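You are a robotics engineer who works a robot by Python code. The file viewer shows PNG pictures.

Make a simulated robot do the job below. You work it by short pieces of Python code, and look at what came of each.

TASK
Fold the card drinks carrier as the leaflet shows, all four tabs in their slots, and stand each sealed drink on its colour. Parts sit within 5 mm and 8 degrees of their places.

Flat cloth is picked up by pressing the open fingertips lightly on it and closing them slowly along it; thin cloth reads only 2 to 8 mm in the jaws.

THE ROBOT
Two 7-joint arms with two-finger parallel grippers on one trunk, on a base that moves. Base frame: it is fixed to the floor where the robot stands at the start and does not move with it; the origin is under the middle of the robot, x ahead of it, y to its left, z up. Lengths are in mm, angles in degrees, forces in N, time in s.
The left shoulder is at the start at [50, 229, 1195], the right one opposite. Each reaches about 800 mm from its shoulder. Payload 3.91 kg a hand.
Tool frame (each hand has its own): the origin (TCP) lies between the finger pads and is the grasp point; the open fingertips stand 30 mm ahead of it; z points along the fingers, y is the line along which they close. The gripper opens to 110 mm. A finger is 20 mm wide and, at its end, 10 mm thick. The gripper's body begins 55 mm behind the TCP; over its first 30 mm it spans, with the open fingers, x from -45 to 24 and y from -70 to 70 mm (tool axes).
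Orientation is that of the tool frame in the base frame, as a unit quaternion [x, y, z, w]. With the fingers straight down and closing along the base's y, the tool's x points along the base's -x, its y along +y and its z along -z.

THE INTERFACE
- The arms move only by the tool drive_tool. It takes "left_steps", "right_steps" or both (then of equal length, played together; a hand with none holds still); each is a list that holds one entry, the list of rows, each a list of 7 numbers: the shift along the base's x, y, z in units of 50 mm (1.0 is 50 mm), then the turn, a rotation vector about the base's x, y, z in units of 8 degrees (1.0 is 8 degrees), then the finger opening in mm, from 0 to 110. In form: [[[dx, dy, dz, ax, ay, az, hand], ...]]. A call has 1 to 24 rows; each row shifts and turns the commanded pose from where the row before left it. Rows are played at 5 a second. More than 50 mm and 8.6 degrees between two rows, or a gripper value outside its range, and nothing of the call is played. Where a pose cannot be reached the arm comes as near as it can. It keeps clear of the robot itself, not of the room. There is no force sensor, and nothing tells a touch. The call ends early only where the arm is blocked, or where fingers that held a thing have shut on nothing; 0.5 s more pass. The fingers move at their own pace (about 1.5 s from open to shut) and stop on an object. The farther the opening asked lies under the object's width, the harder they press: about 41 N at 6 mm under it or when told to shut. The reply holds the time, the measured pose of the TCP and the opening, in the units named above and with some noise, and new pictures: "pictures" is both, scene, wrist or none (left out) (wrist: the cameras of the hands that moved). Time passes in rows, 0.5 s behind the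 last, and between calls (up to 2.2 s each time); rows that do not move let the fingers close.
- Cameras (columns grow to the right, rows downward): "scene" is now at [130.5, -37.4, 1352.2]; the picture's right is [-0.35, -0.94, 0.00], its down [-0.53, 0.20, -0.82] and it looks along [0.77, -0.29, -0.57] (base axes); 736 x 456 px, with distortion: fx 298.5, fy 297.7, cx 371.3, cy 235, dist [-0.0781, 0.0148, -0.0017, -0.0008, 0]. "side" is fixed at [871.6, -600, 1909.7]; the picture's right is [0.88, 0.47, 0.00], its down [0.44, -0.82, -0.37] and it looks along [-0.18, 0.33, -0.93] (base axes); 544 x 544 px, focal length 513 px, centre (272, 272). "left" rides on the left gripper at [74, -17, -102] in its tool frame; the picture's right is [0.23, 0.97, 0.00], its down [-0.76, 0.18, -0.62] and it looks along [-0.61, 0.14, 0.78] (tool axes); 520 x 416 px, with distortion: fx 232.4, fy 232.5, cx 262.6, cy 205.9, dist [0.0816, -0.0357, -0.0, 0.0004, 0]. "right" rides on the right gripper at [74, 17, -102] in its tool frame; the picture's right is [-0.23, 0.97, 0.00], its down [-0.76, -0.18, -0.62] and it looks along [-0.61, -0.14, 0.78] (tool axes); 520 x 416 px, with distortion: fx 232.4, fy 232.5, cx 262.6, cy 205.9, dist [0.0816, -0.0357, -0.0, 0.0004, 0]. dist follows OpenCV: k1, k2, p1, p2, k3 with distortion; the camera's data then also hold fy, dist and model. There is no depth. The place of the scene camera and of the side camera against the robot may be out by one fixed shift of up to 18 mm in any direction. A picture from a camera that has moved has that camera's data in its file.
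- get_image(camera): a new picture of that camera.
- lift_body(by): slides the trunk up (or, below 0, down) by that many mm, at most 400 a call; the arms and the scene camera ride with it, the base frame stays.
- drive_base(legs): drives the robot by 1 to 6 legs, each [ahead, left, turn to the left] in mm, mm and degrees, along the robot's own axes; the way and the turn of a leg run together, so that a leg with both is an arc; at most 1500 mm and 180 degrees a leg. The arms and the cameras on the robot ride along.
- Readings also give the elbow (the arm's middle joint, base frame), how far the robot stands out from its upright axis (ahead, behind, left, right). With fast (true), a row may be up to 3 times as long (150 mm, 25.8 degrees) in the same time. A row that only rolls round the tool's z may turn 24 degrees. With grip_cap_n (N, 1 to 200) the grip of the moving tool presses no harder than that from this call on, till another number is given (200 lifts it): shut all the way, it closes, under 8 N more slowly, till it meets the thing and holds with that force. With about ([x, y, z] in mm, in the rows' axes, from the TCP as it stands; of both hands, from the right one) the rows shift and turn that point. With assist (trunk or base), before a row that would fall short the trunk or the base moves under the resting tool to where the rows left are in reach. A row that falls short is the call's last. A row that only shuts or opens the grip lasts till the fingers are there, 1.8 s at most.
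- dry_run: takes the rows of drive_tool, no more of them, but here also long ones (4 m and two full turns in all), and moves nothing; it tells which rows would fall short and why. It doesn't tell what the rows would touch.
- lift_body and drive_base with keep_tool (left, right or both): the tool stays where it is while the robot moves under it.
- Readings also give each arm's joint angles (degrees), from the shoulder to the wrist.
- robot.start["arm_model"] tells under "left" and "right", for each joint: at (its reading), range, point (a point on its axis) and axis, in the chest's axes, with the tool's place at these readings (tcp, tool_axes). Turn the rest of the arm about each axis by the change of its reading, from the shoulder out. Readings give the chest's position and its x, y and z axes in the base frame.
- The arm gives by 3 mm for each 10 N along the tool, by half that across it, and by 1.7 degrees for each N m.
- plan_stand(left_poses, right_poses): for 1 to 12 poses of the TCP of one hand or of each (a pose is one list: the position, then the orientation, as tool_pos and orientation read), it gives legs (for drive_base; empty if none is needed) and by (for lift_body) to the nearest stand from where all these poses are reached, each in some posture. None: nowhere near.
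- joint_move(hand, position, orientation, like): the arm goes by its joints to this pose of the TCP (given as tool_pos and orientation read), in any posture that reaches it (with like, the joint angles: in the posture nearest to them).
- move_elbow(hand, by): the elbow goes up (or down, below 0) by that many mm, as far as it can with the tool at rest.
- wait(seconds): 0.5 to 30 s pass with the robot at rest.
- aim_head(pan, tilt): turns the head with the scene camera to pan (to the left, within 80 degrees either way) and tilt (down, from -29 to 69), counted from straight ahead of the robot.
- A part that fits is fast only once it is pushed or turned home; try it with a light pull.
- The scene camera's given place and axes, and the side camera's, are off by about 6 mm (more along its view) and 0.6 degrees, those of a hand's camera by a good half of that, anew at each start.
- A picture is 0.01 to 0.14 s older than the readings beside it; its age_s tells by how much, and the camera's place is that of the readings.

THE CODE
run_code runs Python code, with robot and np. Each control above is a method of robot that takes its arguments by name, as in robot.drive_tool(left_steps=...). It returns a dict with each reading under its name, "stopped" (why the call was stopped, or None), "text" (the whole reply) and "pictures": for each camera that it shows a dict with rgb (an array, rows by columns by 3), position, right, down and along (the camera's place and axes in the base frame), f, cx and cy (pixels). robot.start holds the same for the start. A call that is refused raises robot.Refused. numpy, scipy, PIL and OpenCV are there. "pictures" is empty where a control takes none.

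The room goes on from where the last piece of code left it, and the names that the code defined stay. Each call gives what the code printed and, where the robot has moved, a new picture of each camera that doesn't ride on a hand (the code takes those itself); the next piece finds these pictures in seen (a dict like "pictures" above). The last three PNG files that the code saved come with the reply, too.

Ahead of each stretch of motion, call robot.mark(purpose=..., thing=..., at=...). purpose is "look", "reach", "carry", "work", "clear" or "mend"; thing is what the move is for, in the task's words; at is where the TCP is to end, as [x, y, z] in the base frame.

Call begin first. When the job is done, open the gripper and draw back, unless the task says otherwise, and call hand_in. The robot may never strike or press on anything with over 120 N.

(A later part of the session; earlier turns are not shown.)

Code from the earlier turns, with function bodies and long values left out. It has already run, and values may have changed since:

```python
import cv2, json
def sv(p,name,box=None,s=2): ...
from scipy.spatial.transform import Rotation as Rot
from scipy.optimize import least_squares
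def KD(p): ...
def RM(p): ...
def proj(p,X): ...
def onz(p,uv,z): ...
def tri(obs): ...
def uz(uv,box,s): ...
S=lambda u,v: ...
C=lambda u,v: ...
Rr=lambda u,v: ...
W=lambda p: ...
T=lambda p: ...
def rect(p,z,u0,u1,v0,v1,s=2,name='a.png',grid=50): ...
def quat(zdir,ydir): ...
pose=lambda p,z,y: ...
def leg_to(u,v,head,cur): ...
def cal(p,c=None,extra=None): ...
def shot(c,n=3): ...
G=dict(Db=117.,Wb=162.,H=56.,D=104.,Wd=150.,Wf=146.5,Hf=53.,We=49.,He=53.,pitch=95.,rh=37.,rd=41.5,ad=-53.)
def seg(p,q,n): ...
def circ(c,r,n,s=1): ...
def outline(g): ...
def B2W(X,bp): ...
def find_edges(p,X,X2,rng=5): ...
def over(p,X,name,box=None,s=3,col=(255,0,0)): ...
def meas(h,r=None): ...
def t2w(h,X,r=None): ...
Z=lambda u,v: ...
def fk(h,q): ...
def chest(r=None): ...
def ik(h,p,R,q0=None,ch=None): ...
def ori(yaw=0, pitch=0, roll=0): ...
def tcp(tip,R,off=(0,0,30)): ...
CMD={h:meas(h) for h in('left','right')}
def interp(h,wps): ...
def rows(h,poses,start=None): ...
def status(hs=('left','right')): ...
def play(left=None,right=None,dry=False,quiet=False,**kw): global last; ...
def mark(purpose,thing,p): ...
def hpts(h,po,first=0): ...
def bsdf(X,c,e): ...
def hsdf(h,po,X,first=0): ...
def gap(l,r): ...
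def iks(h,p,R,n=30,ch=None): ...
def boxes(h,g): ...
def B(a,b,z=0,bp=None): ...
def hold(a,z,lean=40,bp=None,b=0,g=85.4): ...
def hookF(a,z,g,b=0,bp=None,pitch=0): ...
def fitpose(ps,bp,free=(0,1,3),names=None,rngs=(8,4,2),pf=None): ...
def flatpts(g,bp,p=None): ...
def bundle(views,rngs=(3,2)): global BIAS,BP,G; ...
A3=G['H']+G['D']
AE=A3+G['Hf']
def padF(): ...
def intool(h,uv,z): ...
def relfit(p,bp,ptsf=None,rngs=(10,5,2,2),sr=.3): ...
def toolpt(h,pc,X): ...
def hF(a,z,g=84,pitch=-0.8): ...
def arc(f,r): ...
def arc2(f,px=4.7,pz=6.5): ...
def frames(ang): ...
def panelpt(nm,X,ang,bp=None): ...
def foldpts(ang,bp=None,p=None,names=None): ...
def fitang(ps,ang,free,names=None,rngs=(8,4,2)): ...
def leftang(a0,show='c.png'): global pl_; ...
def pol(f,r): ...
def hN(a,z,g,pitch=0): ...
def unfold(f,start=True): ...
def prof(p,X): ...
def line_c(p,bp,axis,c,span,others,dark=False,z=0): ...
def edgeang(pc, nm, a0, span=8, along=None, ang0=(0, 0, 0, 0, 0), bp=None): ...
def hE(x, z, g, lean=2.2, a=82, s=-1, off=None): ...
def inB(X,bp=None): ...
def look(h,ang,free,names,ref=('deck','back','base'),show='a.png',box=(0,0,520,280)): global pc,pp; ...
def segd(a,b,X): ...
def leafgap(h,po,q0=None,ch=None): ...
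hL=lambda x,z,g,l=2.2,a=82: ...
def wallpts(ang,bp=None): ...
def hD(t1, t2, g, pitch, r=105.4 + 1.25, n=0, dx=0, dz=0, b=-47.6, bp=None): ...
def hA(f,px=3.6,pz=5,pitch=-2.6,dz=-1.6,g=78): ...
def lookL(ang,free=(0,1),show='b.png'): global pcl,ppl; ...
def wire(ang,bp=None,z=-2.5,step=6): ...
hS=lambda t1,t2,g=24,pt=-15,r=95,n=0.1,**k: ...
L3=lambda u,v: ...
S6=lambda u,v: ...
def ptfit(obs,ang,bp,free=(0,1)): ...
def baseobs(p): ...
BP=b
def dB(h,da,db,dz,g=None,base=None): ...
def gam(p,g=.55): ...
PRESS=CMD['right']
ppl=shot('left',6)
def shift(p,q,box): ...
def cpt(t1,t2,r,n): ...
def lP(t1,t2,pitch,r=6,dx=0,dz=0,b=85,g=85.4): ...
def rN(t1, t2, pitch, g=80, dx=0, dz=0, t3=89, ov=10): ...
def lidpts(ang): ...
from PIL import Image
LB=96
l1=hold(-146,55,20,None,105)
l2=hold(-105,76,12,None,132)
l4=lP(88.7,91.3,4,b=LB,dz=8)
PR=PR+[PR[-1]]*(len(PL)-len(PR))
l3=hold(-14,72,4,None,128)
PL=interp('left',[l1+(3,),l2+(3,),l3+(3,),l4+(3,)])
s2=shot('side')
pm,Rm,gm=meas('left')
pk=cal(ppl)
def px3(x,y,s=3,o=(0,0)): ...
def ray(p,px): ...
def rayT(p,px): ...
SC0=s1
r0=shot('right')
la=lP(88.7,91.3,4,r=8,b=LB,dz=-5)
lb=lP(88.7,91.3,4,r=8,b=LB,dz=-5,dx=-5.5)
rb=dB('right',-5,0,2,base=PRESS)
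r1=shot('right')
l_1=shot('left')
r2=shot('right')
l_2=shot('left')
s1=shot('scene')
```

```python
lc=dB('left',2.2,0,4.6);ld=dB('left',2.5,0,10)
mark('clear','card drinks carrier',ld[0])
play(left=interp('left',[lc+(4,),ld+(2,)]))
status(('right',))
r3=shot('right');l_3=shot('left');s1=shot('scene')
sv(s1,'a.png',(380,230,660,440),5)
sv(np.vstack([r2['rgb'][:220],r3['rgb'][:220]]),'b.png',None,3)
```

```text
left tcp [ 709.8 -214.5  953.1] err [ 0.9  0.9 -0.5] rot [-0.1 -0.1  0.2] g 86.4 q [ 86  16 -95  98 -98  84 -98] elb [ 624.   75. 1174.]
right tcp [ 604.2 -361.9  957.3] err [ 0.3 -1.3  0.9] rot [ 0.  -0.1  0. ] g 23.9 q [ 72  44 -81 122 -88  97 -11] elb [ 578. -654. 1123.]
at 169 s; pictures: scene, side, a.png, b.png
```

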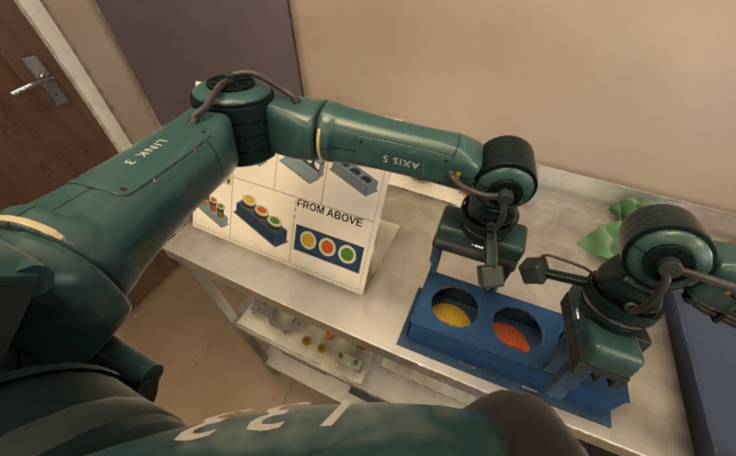

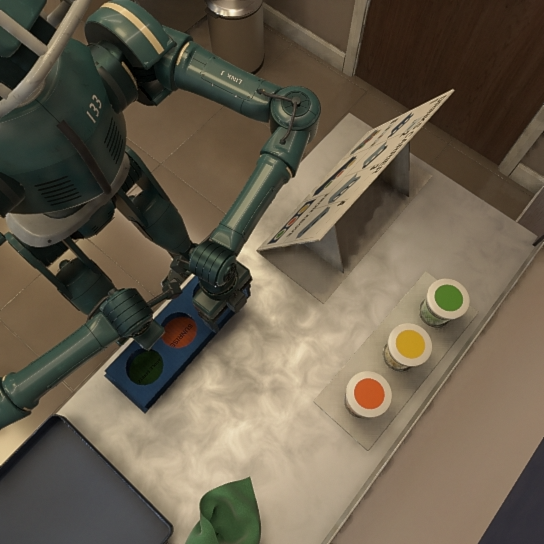

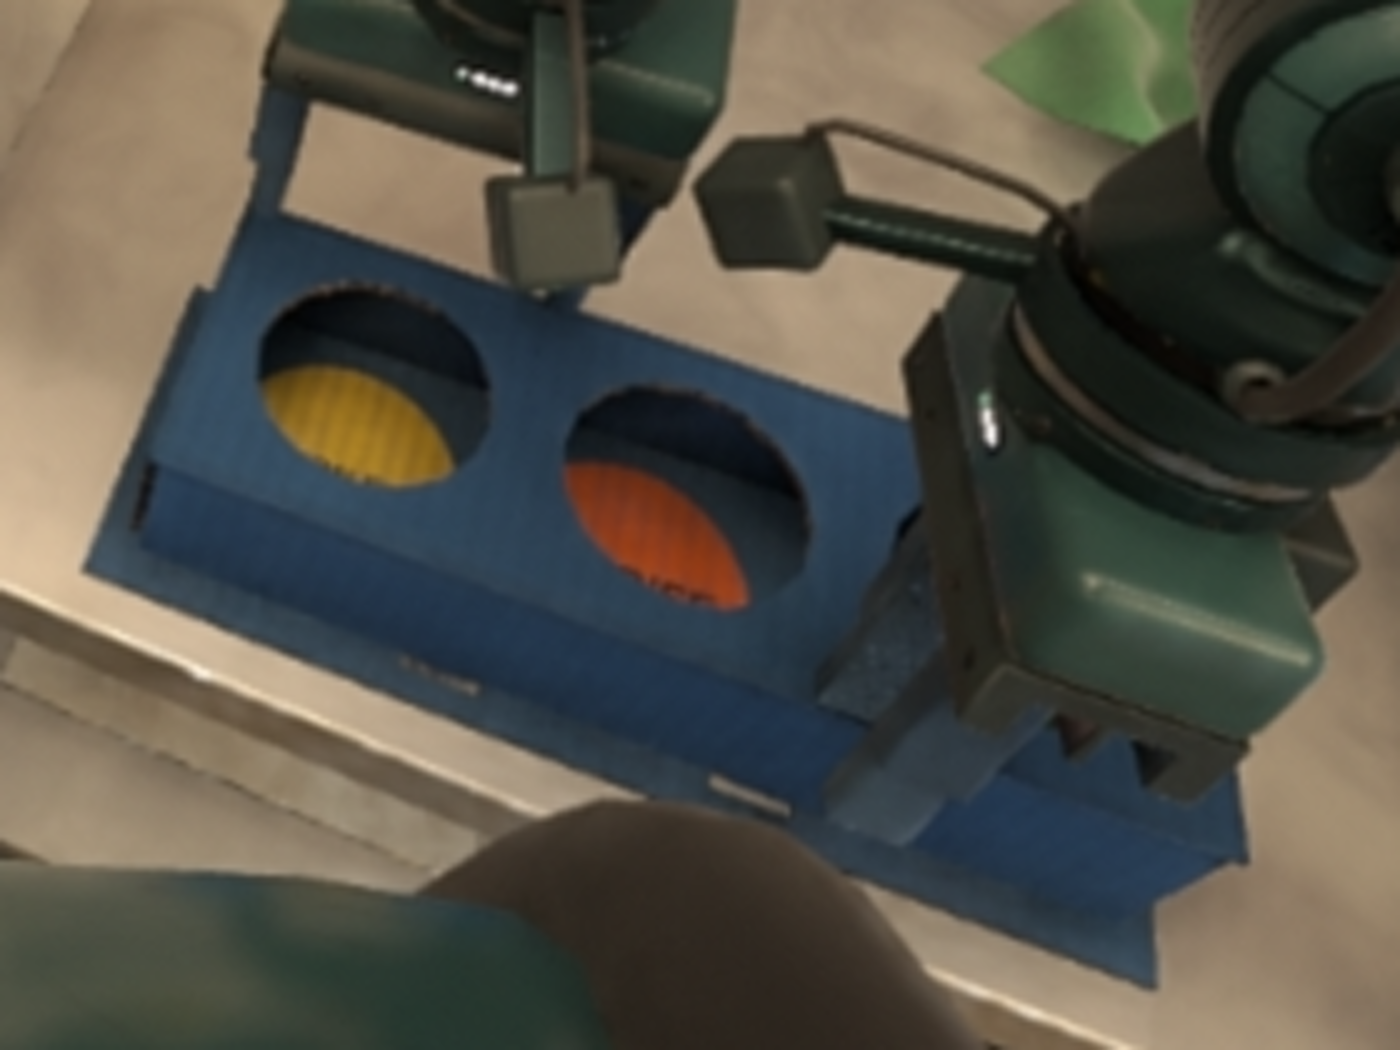

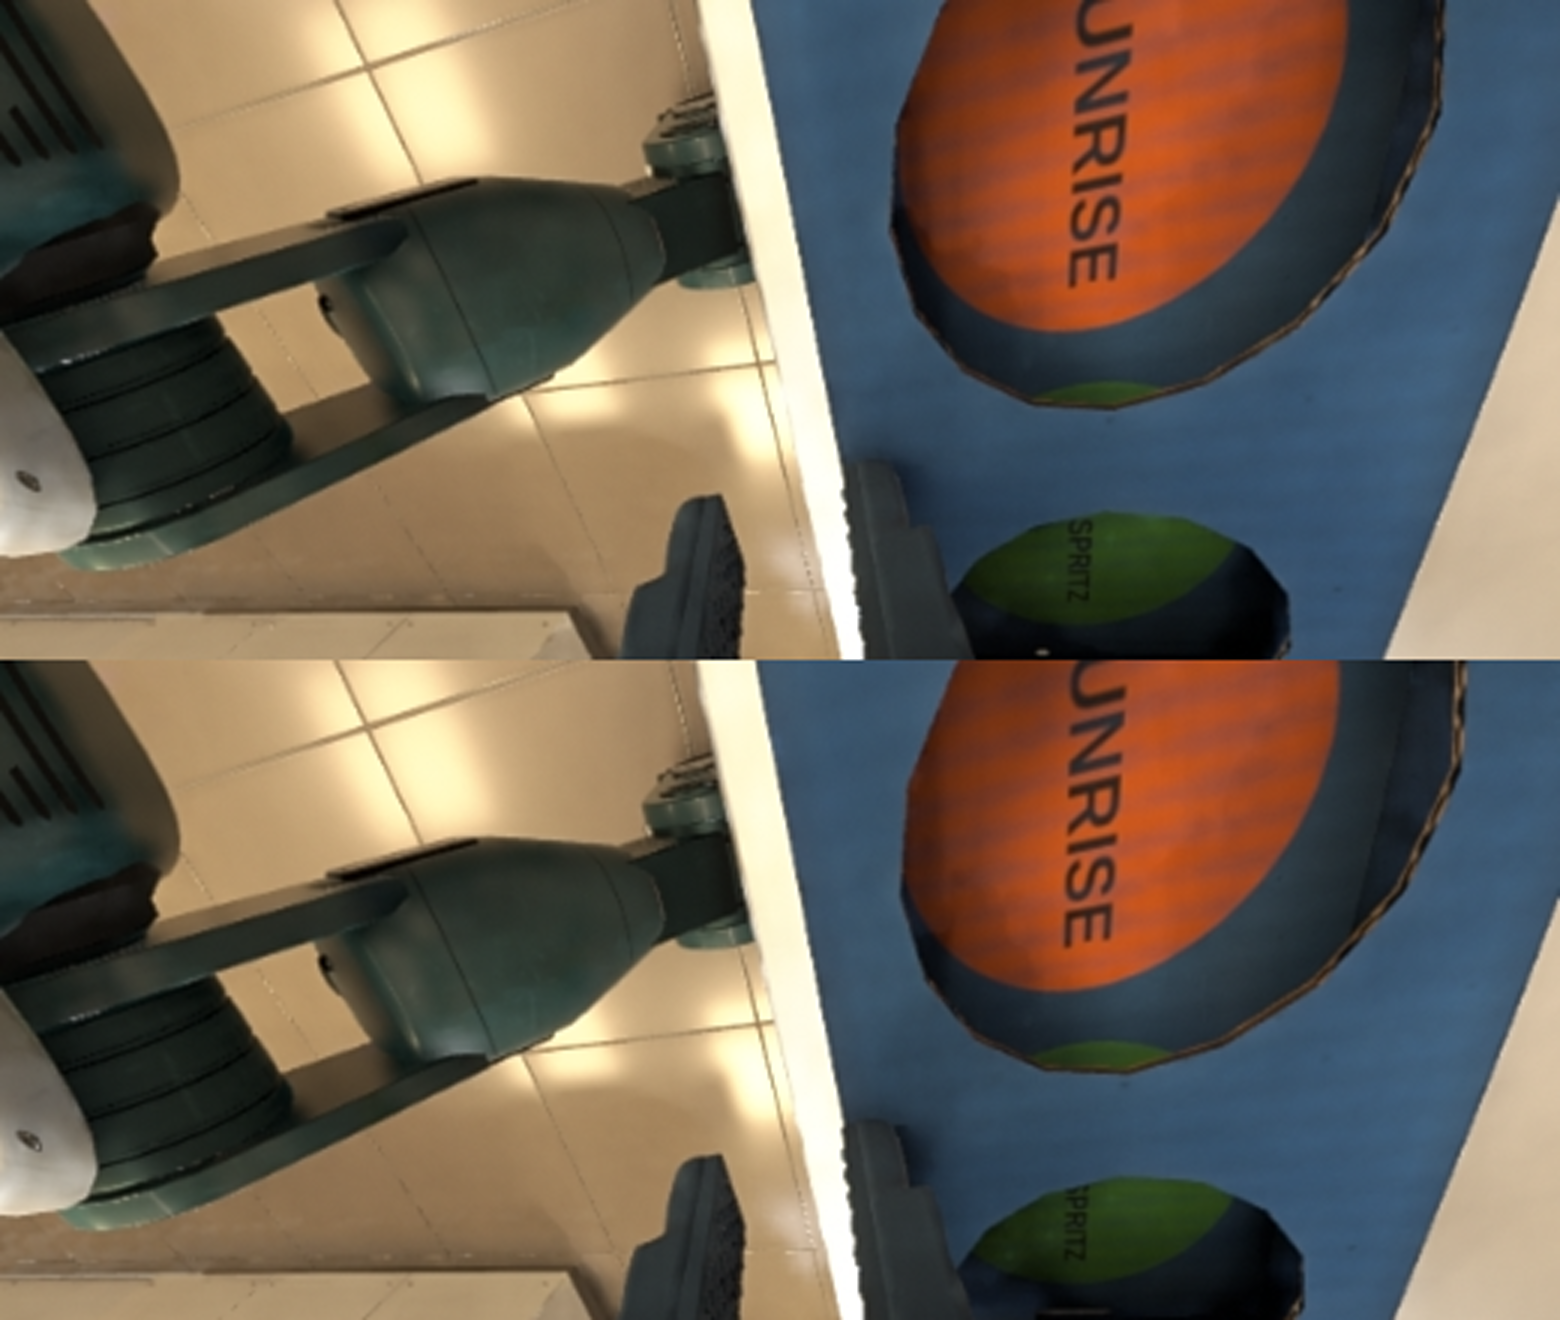

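```python
def fit3(p,bp,ang,freeb=(0,1,3),freea=(0,1),names=None,rngs=(8,4,2,2),vis=True):
    bp=np.array(bp,float);ang=np.array(ang,float);fb=list(freeb);fa=list(freea);ps=p if isinstance(p,list) else [p]
    for rg in rngs:
        obs=[]
        for p in ps:
            X,X2=foldpts(ang,bp,p,names);ok,q,n=find_edges(p,X,X2,rg)
            if vis: ok=ok&visible(T(X),T(p['position']),ang,bp)
            obs.append((ok,q,n))
        def f(x):
            b=bp.copy();b[fb]=x[:len(fb)];a=ang.copy();a[fa]=x[len(fb):]
            return np.concatenate([((proj(p,foldpts(a,b,p,names)[0])-q)*n).sum(1)[ok] for p,(ok,q,n) in zip(ps,obs)]+[(x-x0)*.01])
        x0=np.r_[bp[fb],ang[fa]];s=least_squares(f,x0,loss='cauchy',f_scale=max(.4,rg/4));bp[fb]=s.x[:len(fb)];ang[fa]=s.x[len(fb):]
    print('bp',bp.round(2).tolist(),'ang',ang.round(1).tolist(),len(s.fun),round(float(np.median(np.abs(s.fun))),2));return bp,ang
def visible(X,c,ang,bp):
    X=inB(X,bp);c=inB(c,bp);F=frames(ang);ok=np.ones(len(X),bool);ac=G['H']+G['D']/2
    ext={'base':(-G['Db'],0,-G['Wb'],G['Wb']),'back':(0,G['H'],-G['Wd'],G['Wd']),'deck':(G['H'],A3,-G['Wd'],G['Wd']),'front':(A3,AE,-G['Wf'],G['Wf']),'endL':(ac-G['We'],ac+G['We'],G['Wd'],G['Wd']+G['He']),'endR':(ac-G['We'],ac+G['We'],-G['Wd']-G['He'],-G['Wd'])}
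    for k,(R,o) in F.items():
        Y=(X-o)@R;C=(c-o)@R;t=(-1.25-Y[:,2])/(C[2]-Y[:,2]+1e-9);P=Y+t[:,None]*(C-Y);e=ext[k]
        hit=(t>0)&(t<1)&(np.abs(Y[:,2]+1.25)>2)&(P[:,0]>e[0]-1)&(P[:,0]<e[1]+1)&(P[:,1]>e[2]-1)&(P[:,1]<e[3]+1)
        if k=='deck':
            for b in (-1,0,1): hit&=np.hypot(P[:,0]-ac,P[:,1]-b*G['pitch'])>G['rh']-2.5
        ok&=~hit
    return ok
A0=[87,91,91,90,90]
s2=shot('side')
for p in (l_3,r3,s1,s2): fit3(cal(p),BP,A0)
print('sheared')
for p in (l_2,r2): fit3(cal(p),BP,[91,89,91,90,90])
print('before')
for p in (ppl,r0,SC0): fit3(cal(p),BP,[88.7,91.3,89,90,90])
```

```text
bp [709.89, -312.04, 861.6, 1.69] ang [83.4, 95.5, 91.0, 90.0, 90.0] 36 0.31
bp [706.6, -311.56, 861.6, 1.34] ang [82.8, 93.9, 91.0, 90.0, 90.0] 36 0.32
bp [710.89, -310.21, 861.6, 1.2] ang [85.3, 92.1, 91.0, 90.0, 90.0] 78 0.23
bp [704.4, -311.41, 861.6, 1.09] ang [79.4, 113.4, 91.0, 90.0, 90.0] 61 0.23
sheared
bp [710.09, -311.49, 861.6, 1.73] ang [86.2, 99.1, 91.0, 90.0, 90.0] 38 0.48
bp [707.36, -312.97, 861.6, -0.58] ang [84.9, 94.2, 91.0, 90.0, 90.0] 29 0.08
before
bp [713.86, -310.9, 861.6, 1.61] ang [86.5, 94.6, 89.0, 90.0, 90.0] 34 0.24
bp [710.99, -315.11, 861.6, -1.43] ang [89.6, 100.8, 89.0, 90.0, 90.0] 31 0.21
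bp [714.8, -309.62, 861.6, 1.27] ang [101.9, 65.7, 89.0, 90.0, 90.0] 88 0.21
at 169 s; pictures: none, as the robot has not moved
```

```python
a_=rect(cal(ppl),BP[2]+55,600,730,-370,-150,5,None,0)
b_=rect(cal(l_2),BP[2]+55,600,730,-370,-150,5,None,0)
Image.fromarray(np.vstack([a_,b_])).save('a.png')
```

```text
at 169 s; pictures: a.png
```

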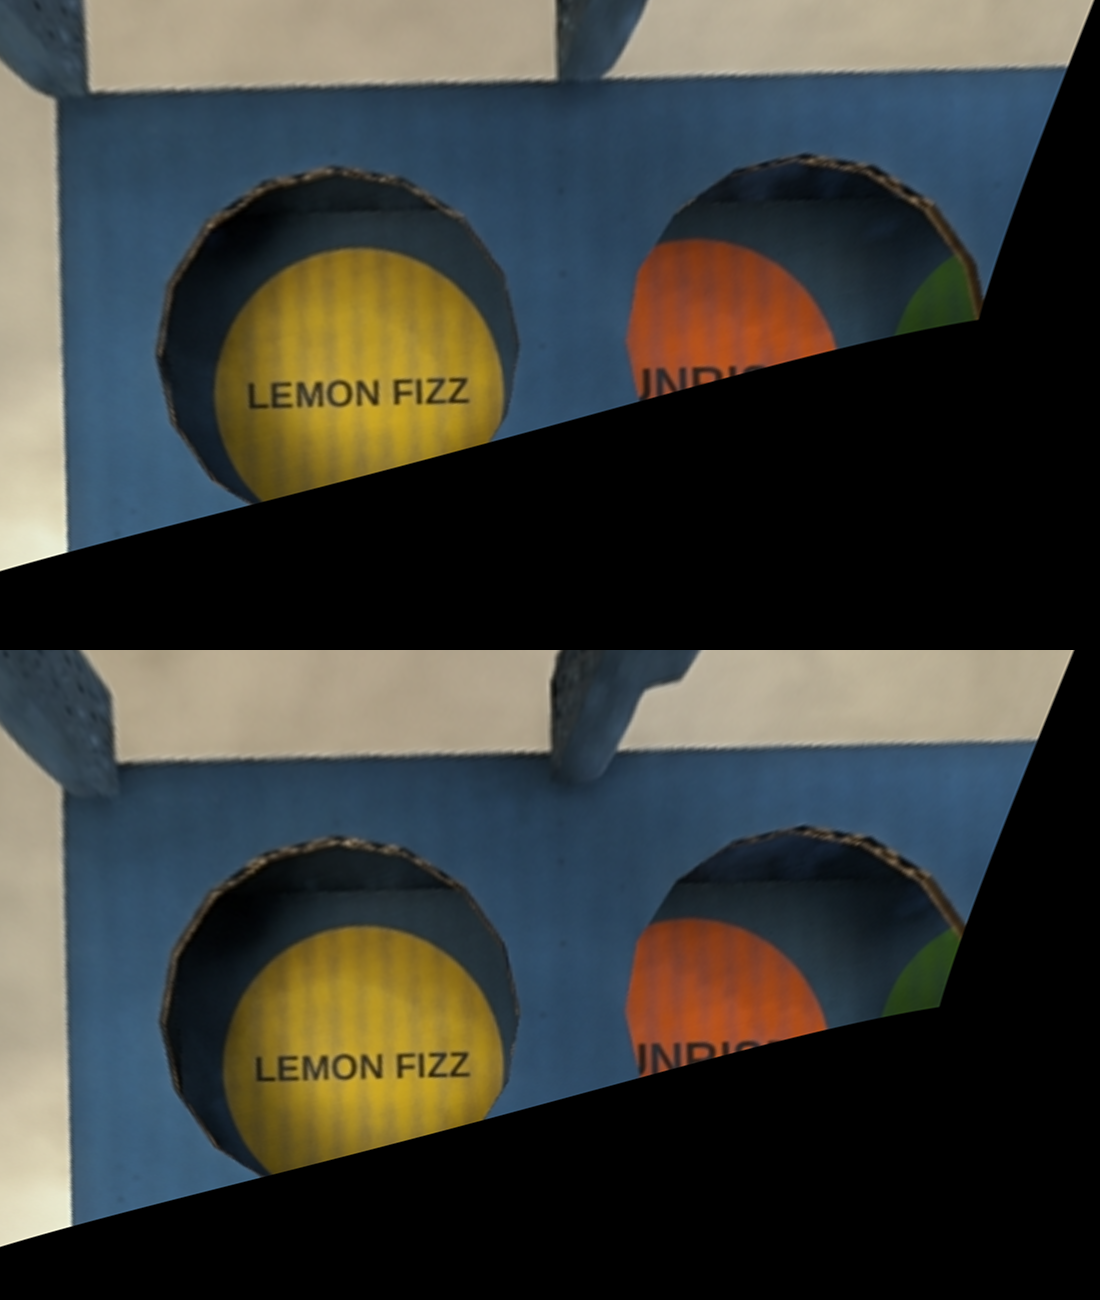

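```python
def dense(ang,bp,p,names=None):
    ac=G['H']+G['D']/2;o=[]
    def add(nm,X,Tn,z):
        if names and nm not in names: return
        X3=np.c_[X,np.full(len(X),z)];Y3=np.c_[X+Tn,np.full(len(X),z)];o.append((W(panelpt(nm,X3,ang,bp)),W(panelpt(nm,Y3,ang,bp))))
    for i in(-1,0,1):
        X,Tn=circ((G['ad'],i*G['pitch']),G['rd'],90,-1);add('base',X,Tn,0)
        for k in range(16):
            a0,a1=np.radians([22.5*k,22.5*k+22.5]);c=np.array([ac,i*G['pitch']])
            X,Tn=seg(c+RH*np.array([np.cos(a0),np.sin(a0)]),c+RH*np.array([np.cos(a1),np.sin(a1)]),5);add('deck',X,Tn,-2.5)
    X,Tn=seg((-G['Db'],G['Wb']),(-G['Db'],-G['Wb']),60);add('base',X,Tn,0)
    for s in(-1,1):
        X,Tn=seg((-G['Db'],s*G['Wb']),(0,s*G['Wb']),25);add('base',X,-s*Tn,0)
    return np.vstack([a for a,b in o]),np.vstack([b for a,b in o])
RH=36.6
def fitd(ps,bp,ang,freeb=(0,1,3),freea=(0,1),names=None,rngs=(6,3,2,1.5),show=None,box=(0,0,520,260),tie=False):
    bp=np.array(bp,float);ang=np.array(ang,float);fb=list(freeb);fa=list(freea);ps=ps if isinstance(ps,list) else [ps]
    def un(x):
        b=bp.copy();b[fb]=x[:len(fb)];a=ang.copy();a[fa]=x[len(fb):]
        if tie: a[1]=tie-a[0]
        return b,a
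    for rg in rngs:
        obs=[]
        for p in ps:
            X,X2=dense(ang,bp,p,names);ok,q,n=find_edges(p,X,X2,rg);ok=ok&visible(T(X),T(p['position']),ang,bp);obs.append((ok,q,n))
        def f(x):
            b,a=un(x)
            return np.concatenate([((proj(p,dense(a,b,p,names)[0])-q)*n).sum(1)[ok] for p,(ok,q,n) in zip(ps,obs)]+[(x-x0)*.01])
        x0=np.r_[bp[fb],ang[fa]];s=least_squares(f,x0,loss='cauchy',f_scale=max(.3,rg/4));bp,ang=un(s.x)
    print('bp',bp.round(2).tolist(),'ang',ang[:2].round(2).tolist(),'th',round(ang[0]+ang[1],2),len(s.fun),round(float(np.median(np.abs(s.fun))),2))
    if show: over(ps[0],dense(ang,bp,ps[0],names)[0][obs[0][0]],show,box,3)
    return bp,ang
B1=BP+[-3.7,-.7,0,.1]
for nm,p,b in (('ppl',ppl,BP),('l1',l_1,B1),('l2',l_2,B1),('r0',r0,BP+[-3,0,0,0]),('r1',r1,B1+[-3,0,0,0]),('r2',r2,B1+[-3,0,0,0])):
    print(nm,end=' ');fitd(cal(p),b,[89,91,89,90,90],(0,1,2,3),(0,),tie=180.1,show='a.png' if nm=='l2' else 'b.png')
for nm,p,b in (('l1',l_1,B1),('l2',l_2,B1),('l3',l_3,B1),('r1',r1,B1+[-3,0,0,0]),('r2',r2,B1+[-3,0,0,0]),('r3',r3,B1+[-3,0,0,0])):
    print(nm,end=' ');fitd(cal(p),b,[88,91,89,90,90],(0,1,2,3),(0,1))
```

```text
ppl bp [714.81, -311.14, 859.13, 1.59] ang [88.39, 91.71] th 180.1 119 0.2
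l1 bp [711.52, -311.71, 858.06, 1.21] ang [88.44, 91.66] th 180.1 124 0.25
l2 bp [710.58, -311.87, 858.61, 1.17] ang [88.45, 91.65] th 180.1 126 0.24
r0 bp [711.28, -313.15, 860.01, 1.37] ang [87.18, 92.92] th 180.1 85 0.03
r1 bp [709.0, -311.65, 859.73, 1.42] ang [88.56, 91.54] th 180.1 88 0.04
r2 bp [707.6, -311.53, 860.71, 1.35] ang [86.95, 93.15] th 180.1 82 0.04
l1 bp [711.5, -311.87, 858.81, 1.39] ang [87.34, 95.12] th 182.46 121 0.21
l2 bp [710.55, -311.97, 858.77, 1.21] ang [88.02, 94.31] th 182.33 123 0.24
l3 bp [710.21, -312.53, 859.69, 1.34] ang [84.84, 93.47] th 178.31 122 0.24
r1 bp [708.99, -311.63, 859.8, 1.42] ang [87.99, 95.92] th 183.91 84 0.03
r2 bp [706.75, -310.77, 864.93, 0.41] ang [87.78, 102.58] th 190.36 92 0.18
r3 bp [707.62, -312.15, 860.07, 1.26] ang [85.16, 93.07] th 178.23 84 0.09
at 169 s; pictures: a.png, b.png
```

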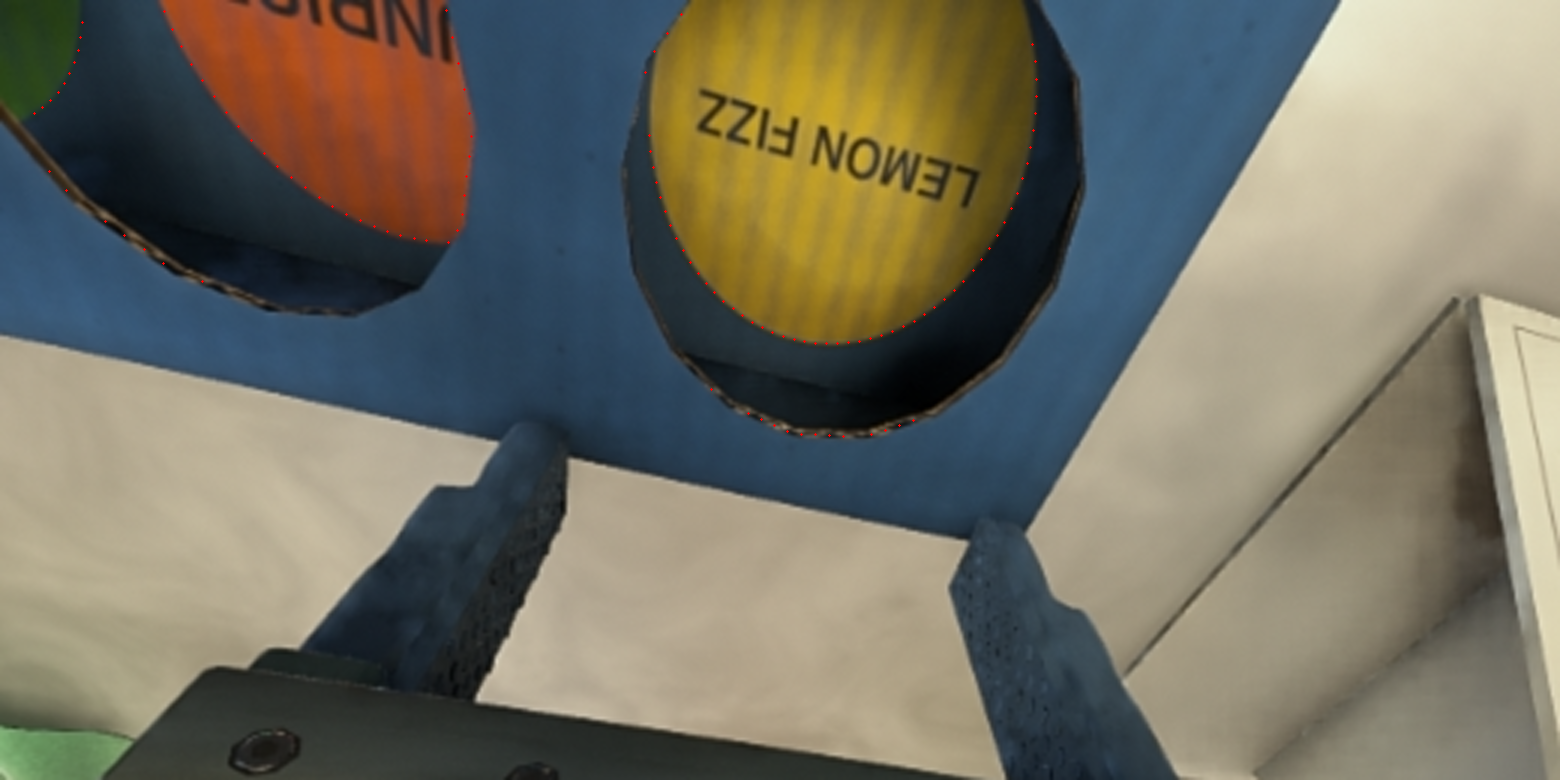

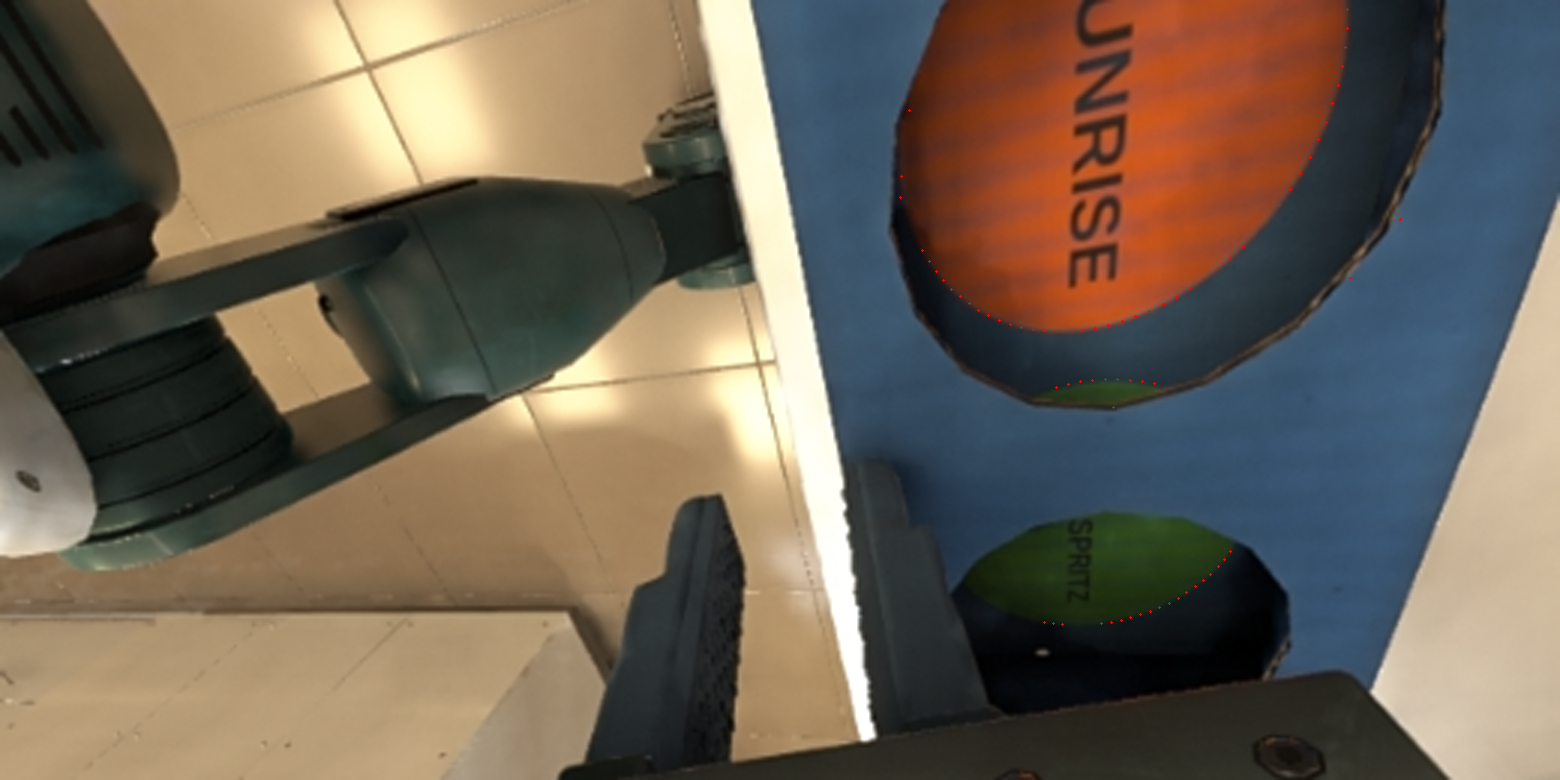

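```python
def flowpose(pa,pb,masks):
    ga=cv2.cvtColor(pa['rgb'],cv2.COLOR_RGB2GRAY);gb=cv2.cvtColor(pb['rgb'],cv2.COLOR_RGB2GRAY);Xs=[];Q=[]
    for box,z in masks:
        m=np.zeros(ga.shape,np.uint8);m[box[1]:box[3],box[0]:box[2]]=1
        f=cv2.goodFeaturesToTrack(ga,60,.03,5,mask=m);g,st,_=cv2.calcOpticalFlowPyrLK(ga,gb,f,None,winSize=(15,15),maxLevel=2,criteria=(3,50,.001))
        d=(g-f)[:,0];print(box,len(f),np.median(d,0).round(2).tolist())
flowpose(r2,r3,[((0,0,210,200),0)]);flowpose(r2,r1,[((0,0,210,200),0)])
for nm,p in(('r1',r1),('r2',r2),('r3',r3)):
    q=dict(cal(r2));q['rgb']=p['rgb'];print(nm,end=' ');fitd(q,B1+[-3,0,0,0],[87,92,89,90,90],(0,1,2,3),(),names=['base'])
rr=[robot.get_image(camera='right') for i in range(12)]
print(rr[0].keys())
P_=np.array([T(r['pictures']['right']['position']) for r in rr]);print(P_.mean(0),P_.std(0),T(r2['position']),T(r1['position']))
```

```text
(0, 0, 210, 200) 56 [-0.0, -0.03999999910593033]
(0, 0, 210, 200) 56 [-6.690000057220459, 2.0799999237060547]
r1 bp [705.62, -311.21, 865.96, 1.38] ang [87.0, 92.0] th 179.0 82 0.04
r2 bp [707.59, -311.56, 860.8, 1.29] ang [87.0, 92.0] th 179.0 76 0.03
r3 bp [706.5, -311.58, 860.12, 1.33] ang [87.0, 92.0] th 179.0 75 0.05
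dict_keys(['stopped', 'text', 'taken', 'pictures'])
[ 644.7 -288.1 1052.2] [0. 0. 0.] [ 643.6 -287.7 1052.2] [ 644.5 -288.5 1046.2]
at 169 s; pictures: none, as the robot has not moved
```

```python
def gauge(p):
    q=dict(cal(r2));q['rgb']=p['rgb'];return fitd(q,B1+[-3,0,0,0],[87,92,89,90,90],(0,1,2,3),(),names=['base'])[0]
mark('work','card drinks carrier',CMD['right'][0])
gauge(shot('right'))
last=robot.wait(seconds=12)
r4=shot('right');gauge(r4);flowpose(r3,r4,[((0,0,210,200),0),((290,0,490,150),0)])
```

```text
bp [706.51, -311.57, 860.14, 1.32] ang [87.0, 92.0] th 179.0 75 0.03
bp [706.64, -311.68, 860.18, 1.33] ang [87.0, 92.0] th 179.0 73 0.09
(0, 0, 210, 200) 51 [-0.10000000149011612, 0.029999999329447746]
(290, 0, 490, 150) 44 [0.20000000298023224, 0.07999999821186066]
at 181 s; pictures: scene, side
```

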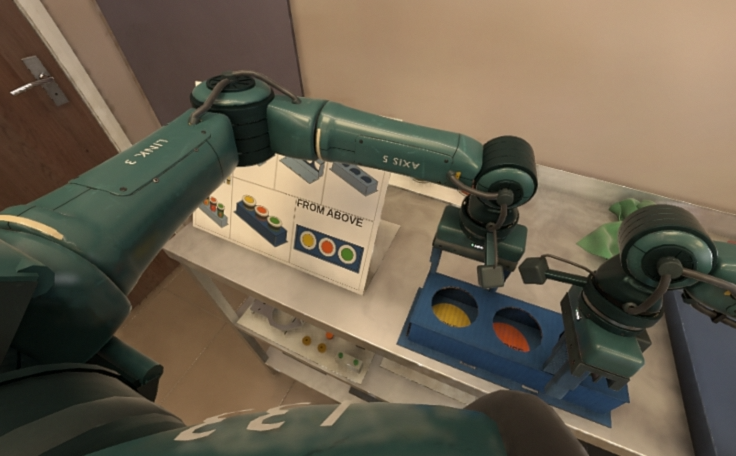

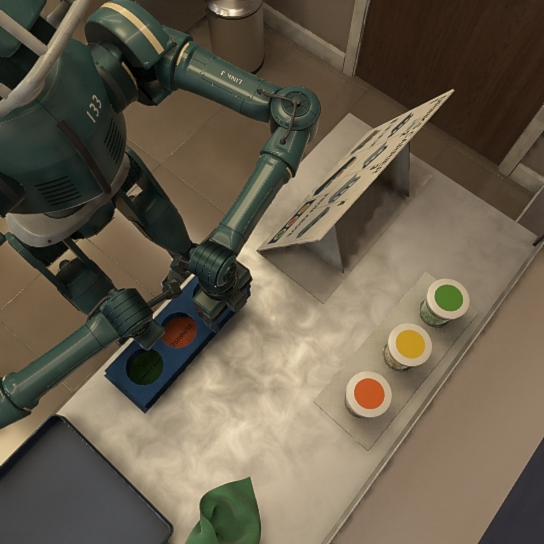

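```python
print(fitd(cal(shot('left')),B1,[85,92,89,90,90],(0,1,3),(),names=['base'])[0], fitd(cal(ppl),BP,[88.4,91.7,89,90,90],(0,1,3),(),names=['base'])[0])
s1=shot('scene');fitd(cal(s1),B1,[85,92,89,90,90],(0,1,3),(),names=['base']);fitd(cal(SC0),BP,[88.4,91.7,89,90,90],(0,1,3),(),names=['base'])
BPold=BP.copy();BP=np.array([709.6,-311.5,861.6,1.45])
def give(po,Fa,Fz):
    F=Rot.from_euler('z',BP[3],degrees=True).apply([Fa,0,Fz]);f=po[1].inv().apply(F)
    return (po[0]+po[1].apply(f*[.24,.24,.3]),po[1],po[2])
def lF(t1,t2,pitch,Fa,Fz,r=6.5,**k): return give(lP(t1,t2,pitch,r=r,b=LB,**k),Fa,Fz)
def stat(t1,t2,ang,r=6.5,k=.008,Mf=.08,rest1=None,s=1):
    rest1=max(48,.52*t1) if rest1 is None else rest1
    M1=k*(t1-rest1)+s*Mf;M2=k*(48-t2)+s*Mf;th=np.radians(t1+t2);a=np.radians(t1)
    tg=np.array([-np.sin(a),np.cos(a)]);no=np.array([np.sin(th),-np.cos(th)]);d=np.array([-np.sin(np.radians(ang)),-np.cos(np.radians(ang))])
    net=d*(M1+M2)/.055/(d@tg);FR=(M2+r/1000*(-net@no))/(.1054-r/1000);FL=net-FR*no
    return FL,FR*no,np.degrees(np.arccos(-FL@no/np.linalg.norm(FL)))
for t1,t2,an,pl,pr in [(88,55,22,-8,18),(100,35,22,-12,16),(115,15,22,-15,14),(130,-3,20,-15,12),(140,-15,20,-15,10),(150,-30,20,-15,8),(156,-43,20,-15,6)]:
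    FL,FR,c=stat(t1,t2,an);l=lF(t1,t2,pl,0,0);r=rN(t1,t2,pr,g=96)
    zc=inB(panelpt('endL',[[G['H']+3.1,203.5,-1.25]],[t1,t2,89,90,90]))[0]
    print(t1,t2,FL,FR,round(c),'corner',zc[[0,2]],'gap',gap(l,r),ik('right',r[0],r[1])[0].round(),round(hsdf('right',r,lidpts([t1,t2,89,90,90]),2).min(),1),round(hsdf('left',l,lidpts([t1,t2,89,90,90])).min(),1))
```

```text
bp [709.82, -311.9, 861.6, 1.61] ang [85.0, 92.0] th 177.0 86 0.31
bp [713.9, -310.92, 861.6, 1.64] ang [88.4, 91.7] th 180.1 86 0.24
[ 709.8 -311.9  861.6    1.6] [ 713.9 -310.9  861.6    1.6]
bp [710.15, -310.29, 861.6, 1.19] ang [85.0, 92.0] th 177.0 138 0.21
bp [714.03, -309.79, 861.6, 1.21] ang [88.4, 91.7] th 180.1 151 0.24
88 55 [ -9.5 -22.2] [1.  1.3] 14 corner [-32.6  13. ] gap 12.0 [  73.   46.  -84.  139. -120.   96.    1.] 15.1 4.0
100 35 [-10.6 -22.9] [2.3 2.3] 20 corner [-49.4  17.4] gap 15.6 [  75.   46.  -82.  139. -115.   97.    1.] 20.5 4.0
115 15 [-11.7 -23. ] [3.6 3. ] 23 corner [-66.1  16.7] gap 17.4 [  75.   46.  -81.  140. -112.   98.    2.] 23.1 4.1
130 -3 [-12.6 -24.8] [4.9 3.7] 26 corner [-79.8  11.3] gap 12.7 [  75.   46.  -81.  140. -110.   98.    2.] 24.0 4.0
140 -15 [-13.8 -26. ] [5.9 4.1] 27 corner [-87.6   6.1] gap 9.3 [  74.   46.  -81.  140. -109.   97.    2.] 24.0 3.9
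150 -30 [-15.8 -27.8] [7.3 4.2] 30 corner [-95.4   2.3] gap 11.4 [  74.   46.  -81.  138. -107.   97.    1.] 26.4 3.8
156 -43 [-17.9 -29.1] [8.6 3.7] 35 corner [-100.6    3.2] gap 18.1 [  76.   46.  -80.  136. -103.   97.   -1.] 29.5 3.6
at 181 s; pictures: none, as the robot has not moved
```

```python
print(inB(CMD['right'][0]),inB(hS(85.5,91.1,r=103,n=1)[0]),inB(CMD['left'][0]),inB(lF(85.5,91,4,0,0)[0]))
PL=interp('left',[lF(85.5,91,4,0,3)+(1,),lF(85.5,91,4,-2,-13)+(2,)]);PR=[CMD['right']]*3
for s in np.linspace(0,1,9)[1:]:
    e=s*s*(3-2*s)*.6+.4*s;t2=91-34*e
    PL.append(lF(86,max(t2,66),4-14*e,-4.5,-14));PR.append(hS(86,t2,24+56*e,-15+19*e,r=103-3*e,n=1))
for l,r in zip(PL,PR): print(inB(l[0]).round(),inB(r[0]).round(),gap(l,r),ik('right',r[0],r[1])[0].round(),leafgap('left',l)['fore'])
```

```text
[-106.9  -46.4   94.8] [-106.5  -47.8   93.8] [ 1.8 96.1 92. ] [ 5.6 95.5 87.2]
[ 6. 96. 88.] [-107.  -46.   95.] 9.7 [ 72.  44. -81. 122. -88.  97. -11.] 132
[ 5. 96. 85.] [-107.  -46.   95.] 9.7 [ 72.  44. -81. 122. -88.  97. -11.] 131
[ 5. 96. 83.] [-107.  -46.   95.] 9.7 [ 72.  44. -81. 122. -88.  97. -11.] 131
[ 5. 96. 83.] [-109.  -48.   98.] 11.0 [ 72.  44. -81. 124. -89.  96. -10.] 129
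[ 6. 96. 83.] [-112.  -48.  106.] 10.8 [ 73.  45. -80. 126. -90.  97.  -8.] 126
[ 7. 95. 84.] [-116.  -48.  114.] 10.5 [ 74.  45. -80. 129. -91.  97.  -6.] 122
[ 9. 95. 84.] [-118.  -48.  123.] 10.2 [ 75.  46. -79. 132. -92.  97.  -4.] 117
[10. 95. 84.] [-120.  -48.  130.] 12.3 [ 76.  46. -79. 134. -93.  98.  -2.] 113
[12. 95. 84.] [-121.  -48.  136.] 22.1 [ 77.  46. -78. 136. -95.  98.  -0.] 108
[12. 95. 83.] [-122.  -48.  140.] 31.0 [ 77.  46. -78. 138. -96.  99.   1.] 105
[13. 95. 83.] [-122.  -48.  143.] 36.6 [ 78.  46. -78. 139. -97.  99.   2.] 103
at 181 s; pictures: none, as the robot has not moved
```

```python
mark('work','card drinks carrier',PR[-1][0])
play(left=PL,right=PR)
def views(ang,lb=(0,0,520,300),rb=(0,0,520,300)):
    global sl,sr,s1,s2
    sl=shot('left');sr=shot('right');s1=shot('scene');s2=shot('side')
    X=wire(ang)
    over(cal(s1),X,'a.png',(370,190,690,440),4);over(cal(sl),X,'b.png',lb,2.5);over(cal(sr),wire(ang,BP+[-3,0,0,0]),'c.png',rb,2.5)
views([86,66,89,90,90])
```

```text
left tcp [ 721.3 -215.2  947.8] err [1.1 0.7 3.4] rot [-0.1 -0.3  0. ] g 86.3 q [  84   12  -92   83  -86   89 -110] elb [ 624.   58. 1161.]
right tcp [ 588.  -361.9 1005. ] err [-1.2  0.2  0.6] rot [-0.1 -0.   0. ] g 80.4 q [ 79  46 -79 139 -97  98   2] elb [ 573. -660. 1157.]
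at 184 s; pictures: scene, side, a.png, b.png, c.png
```

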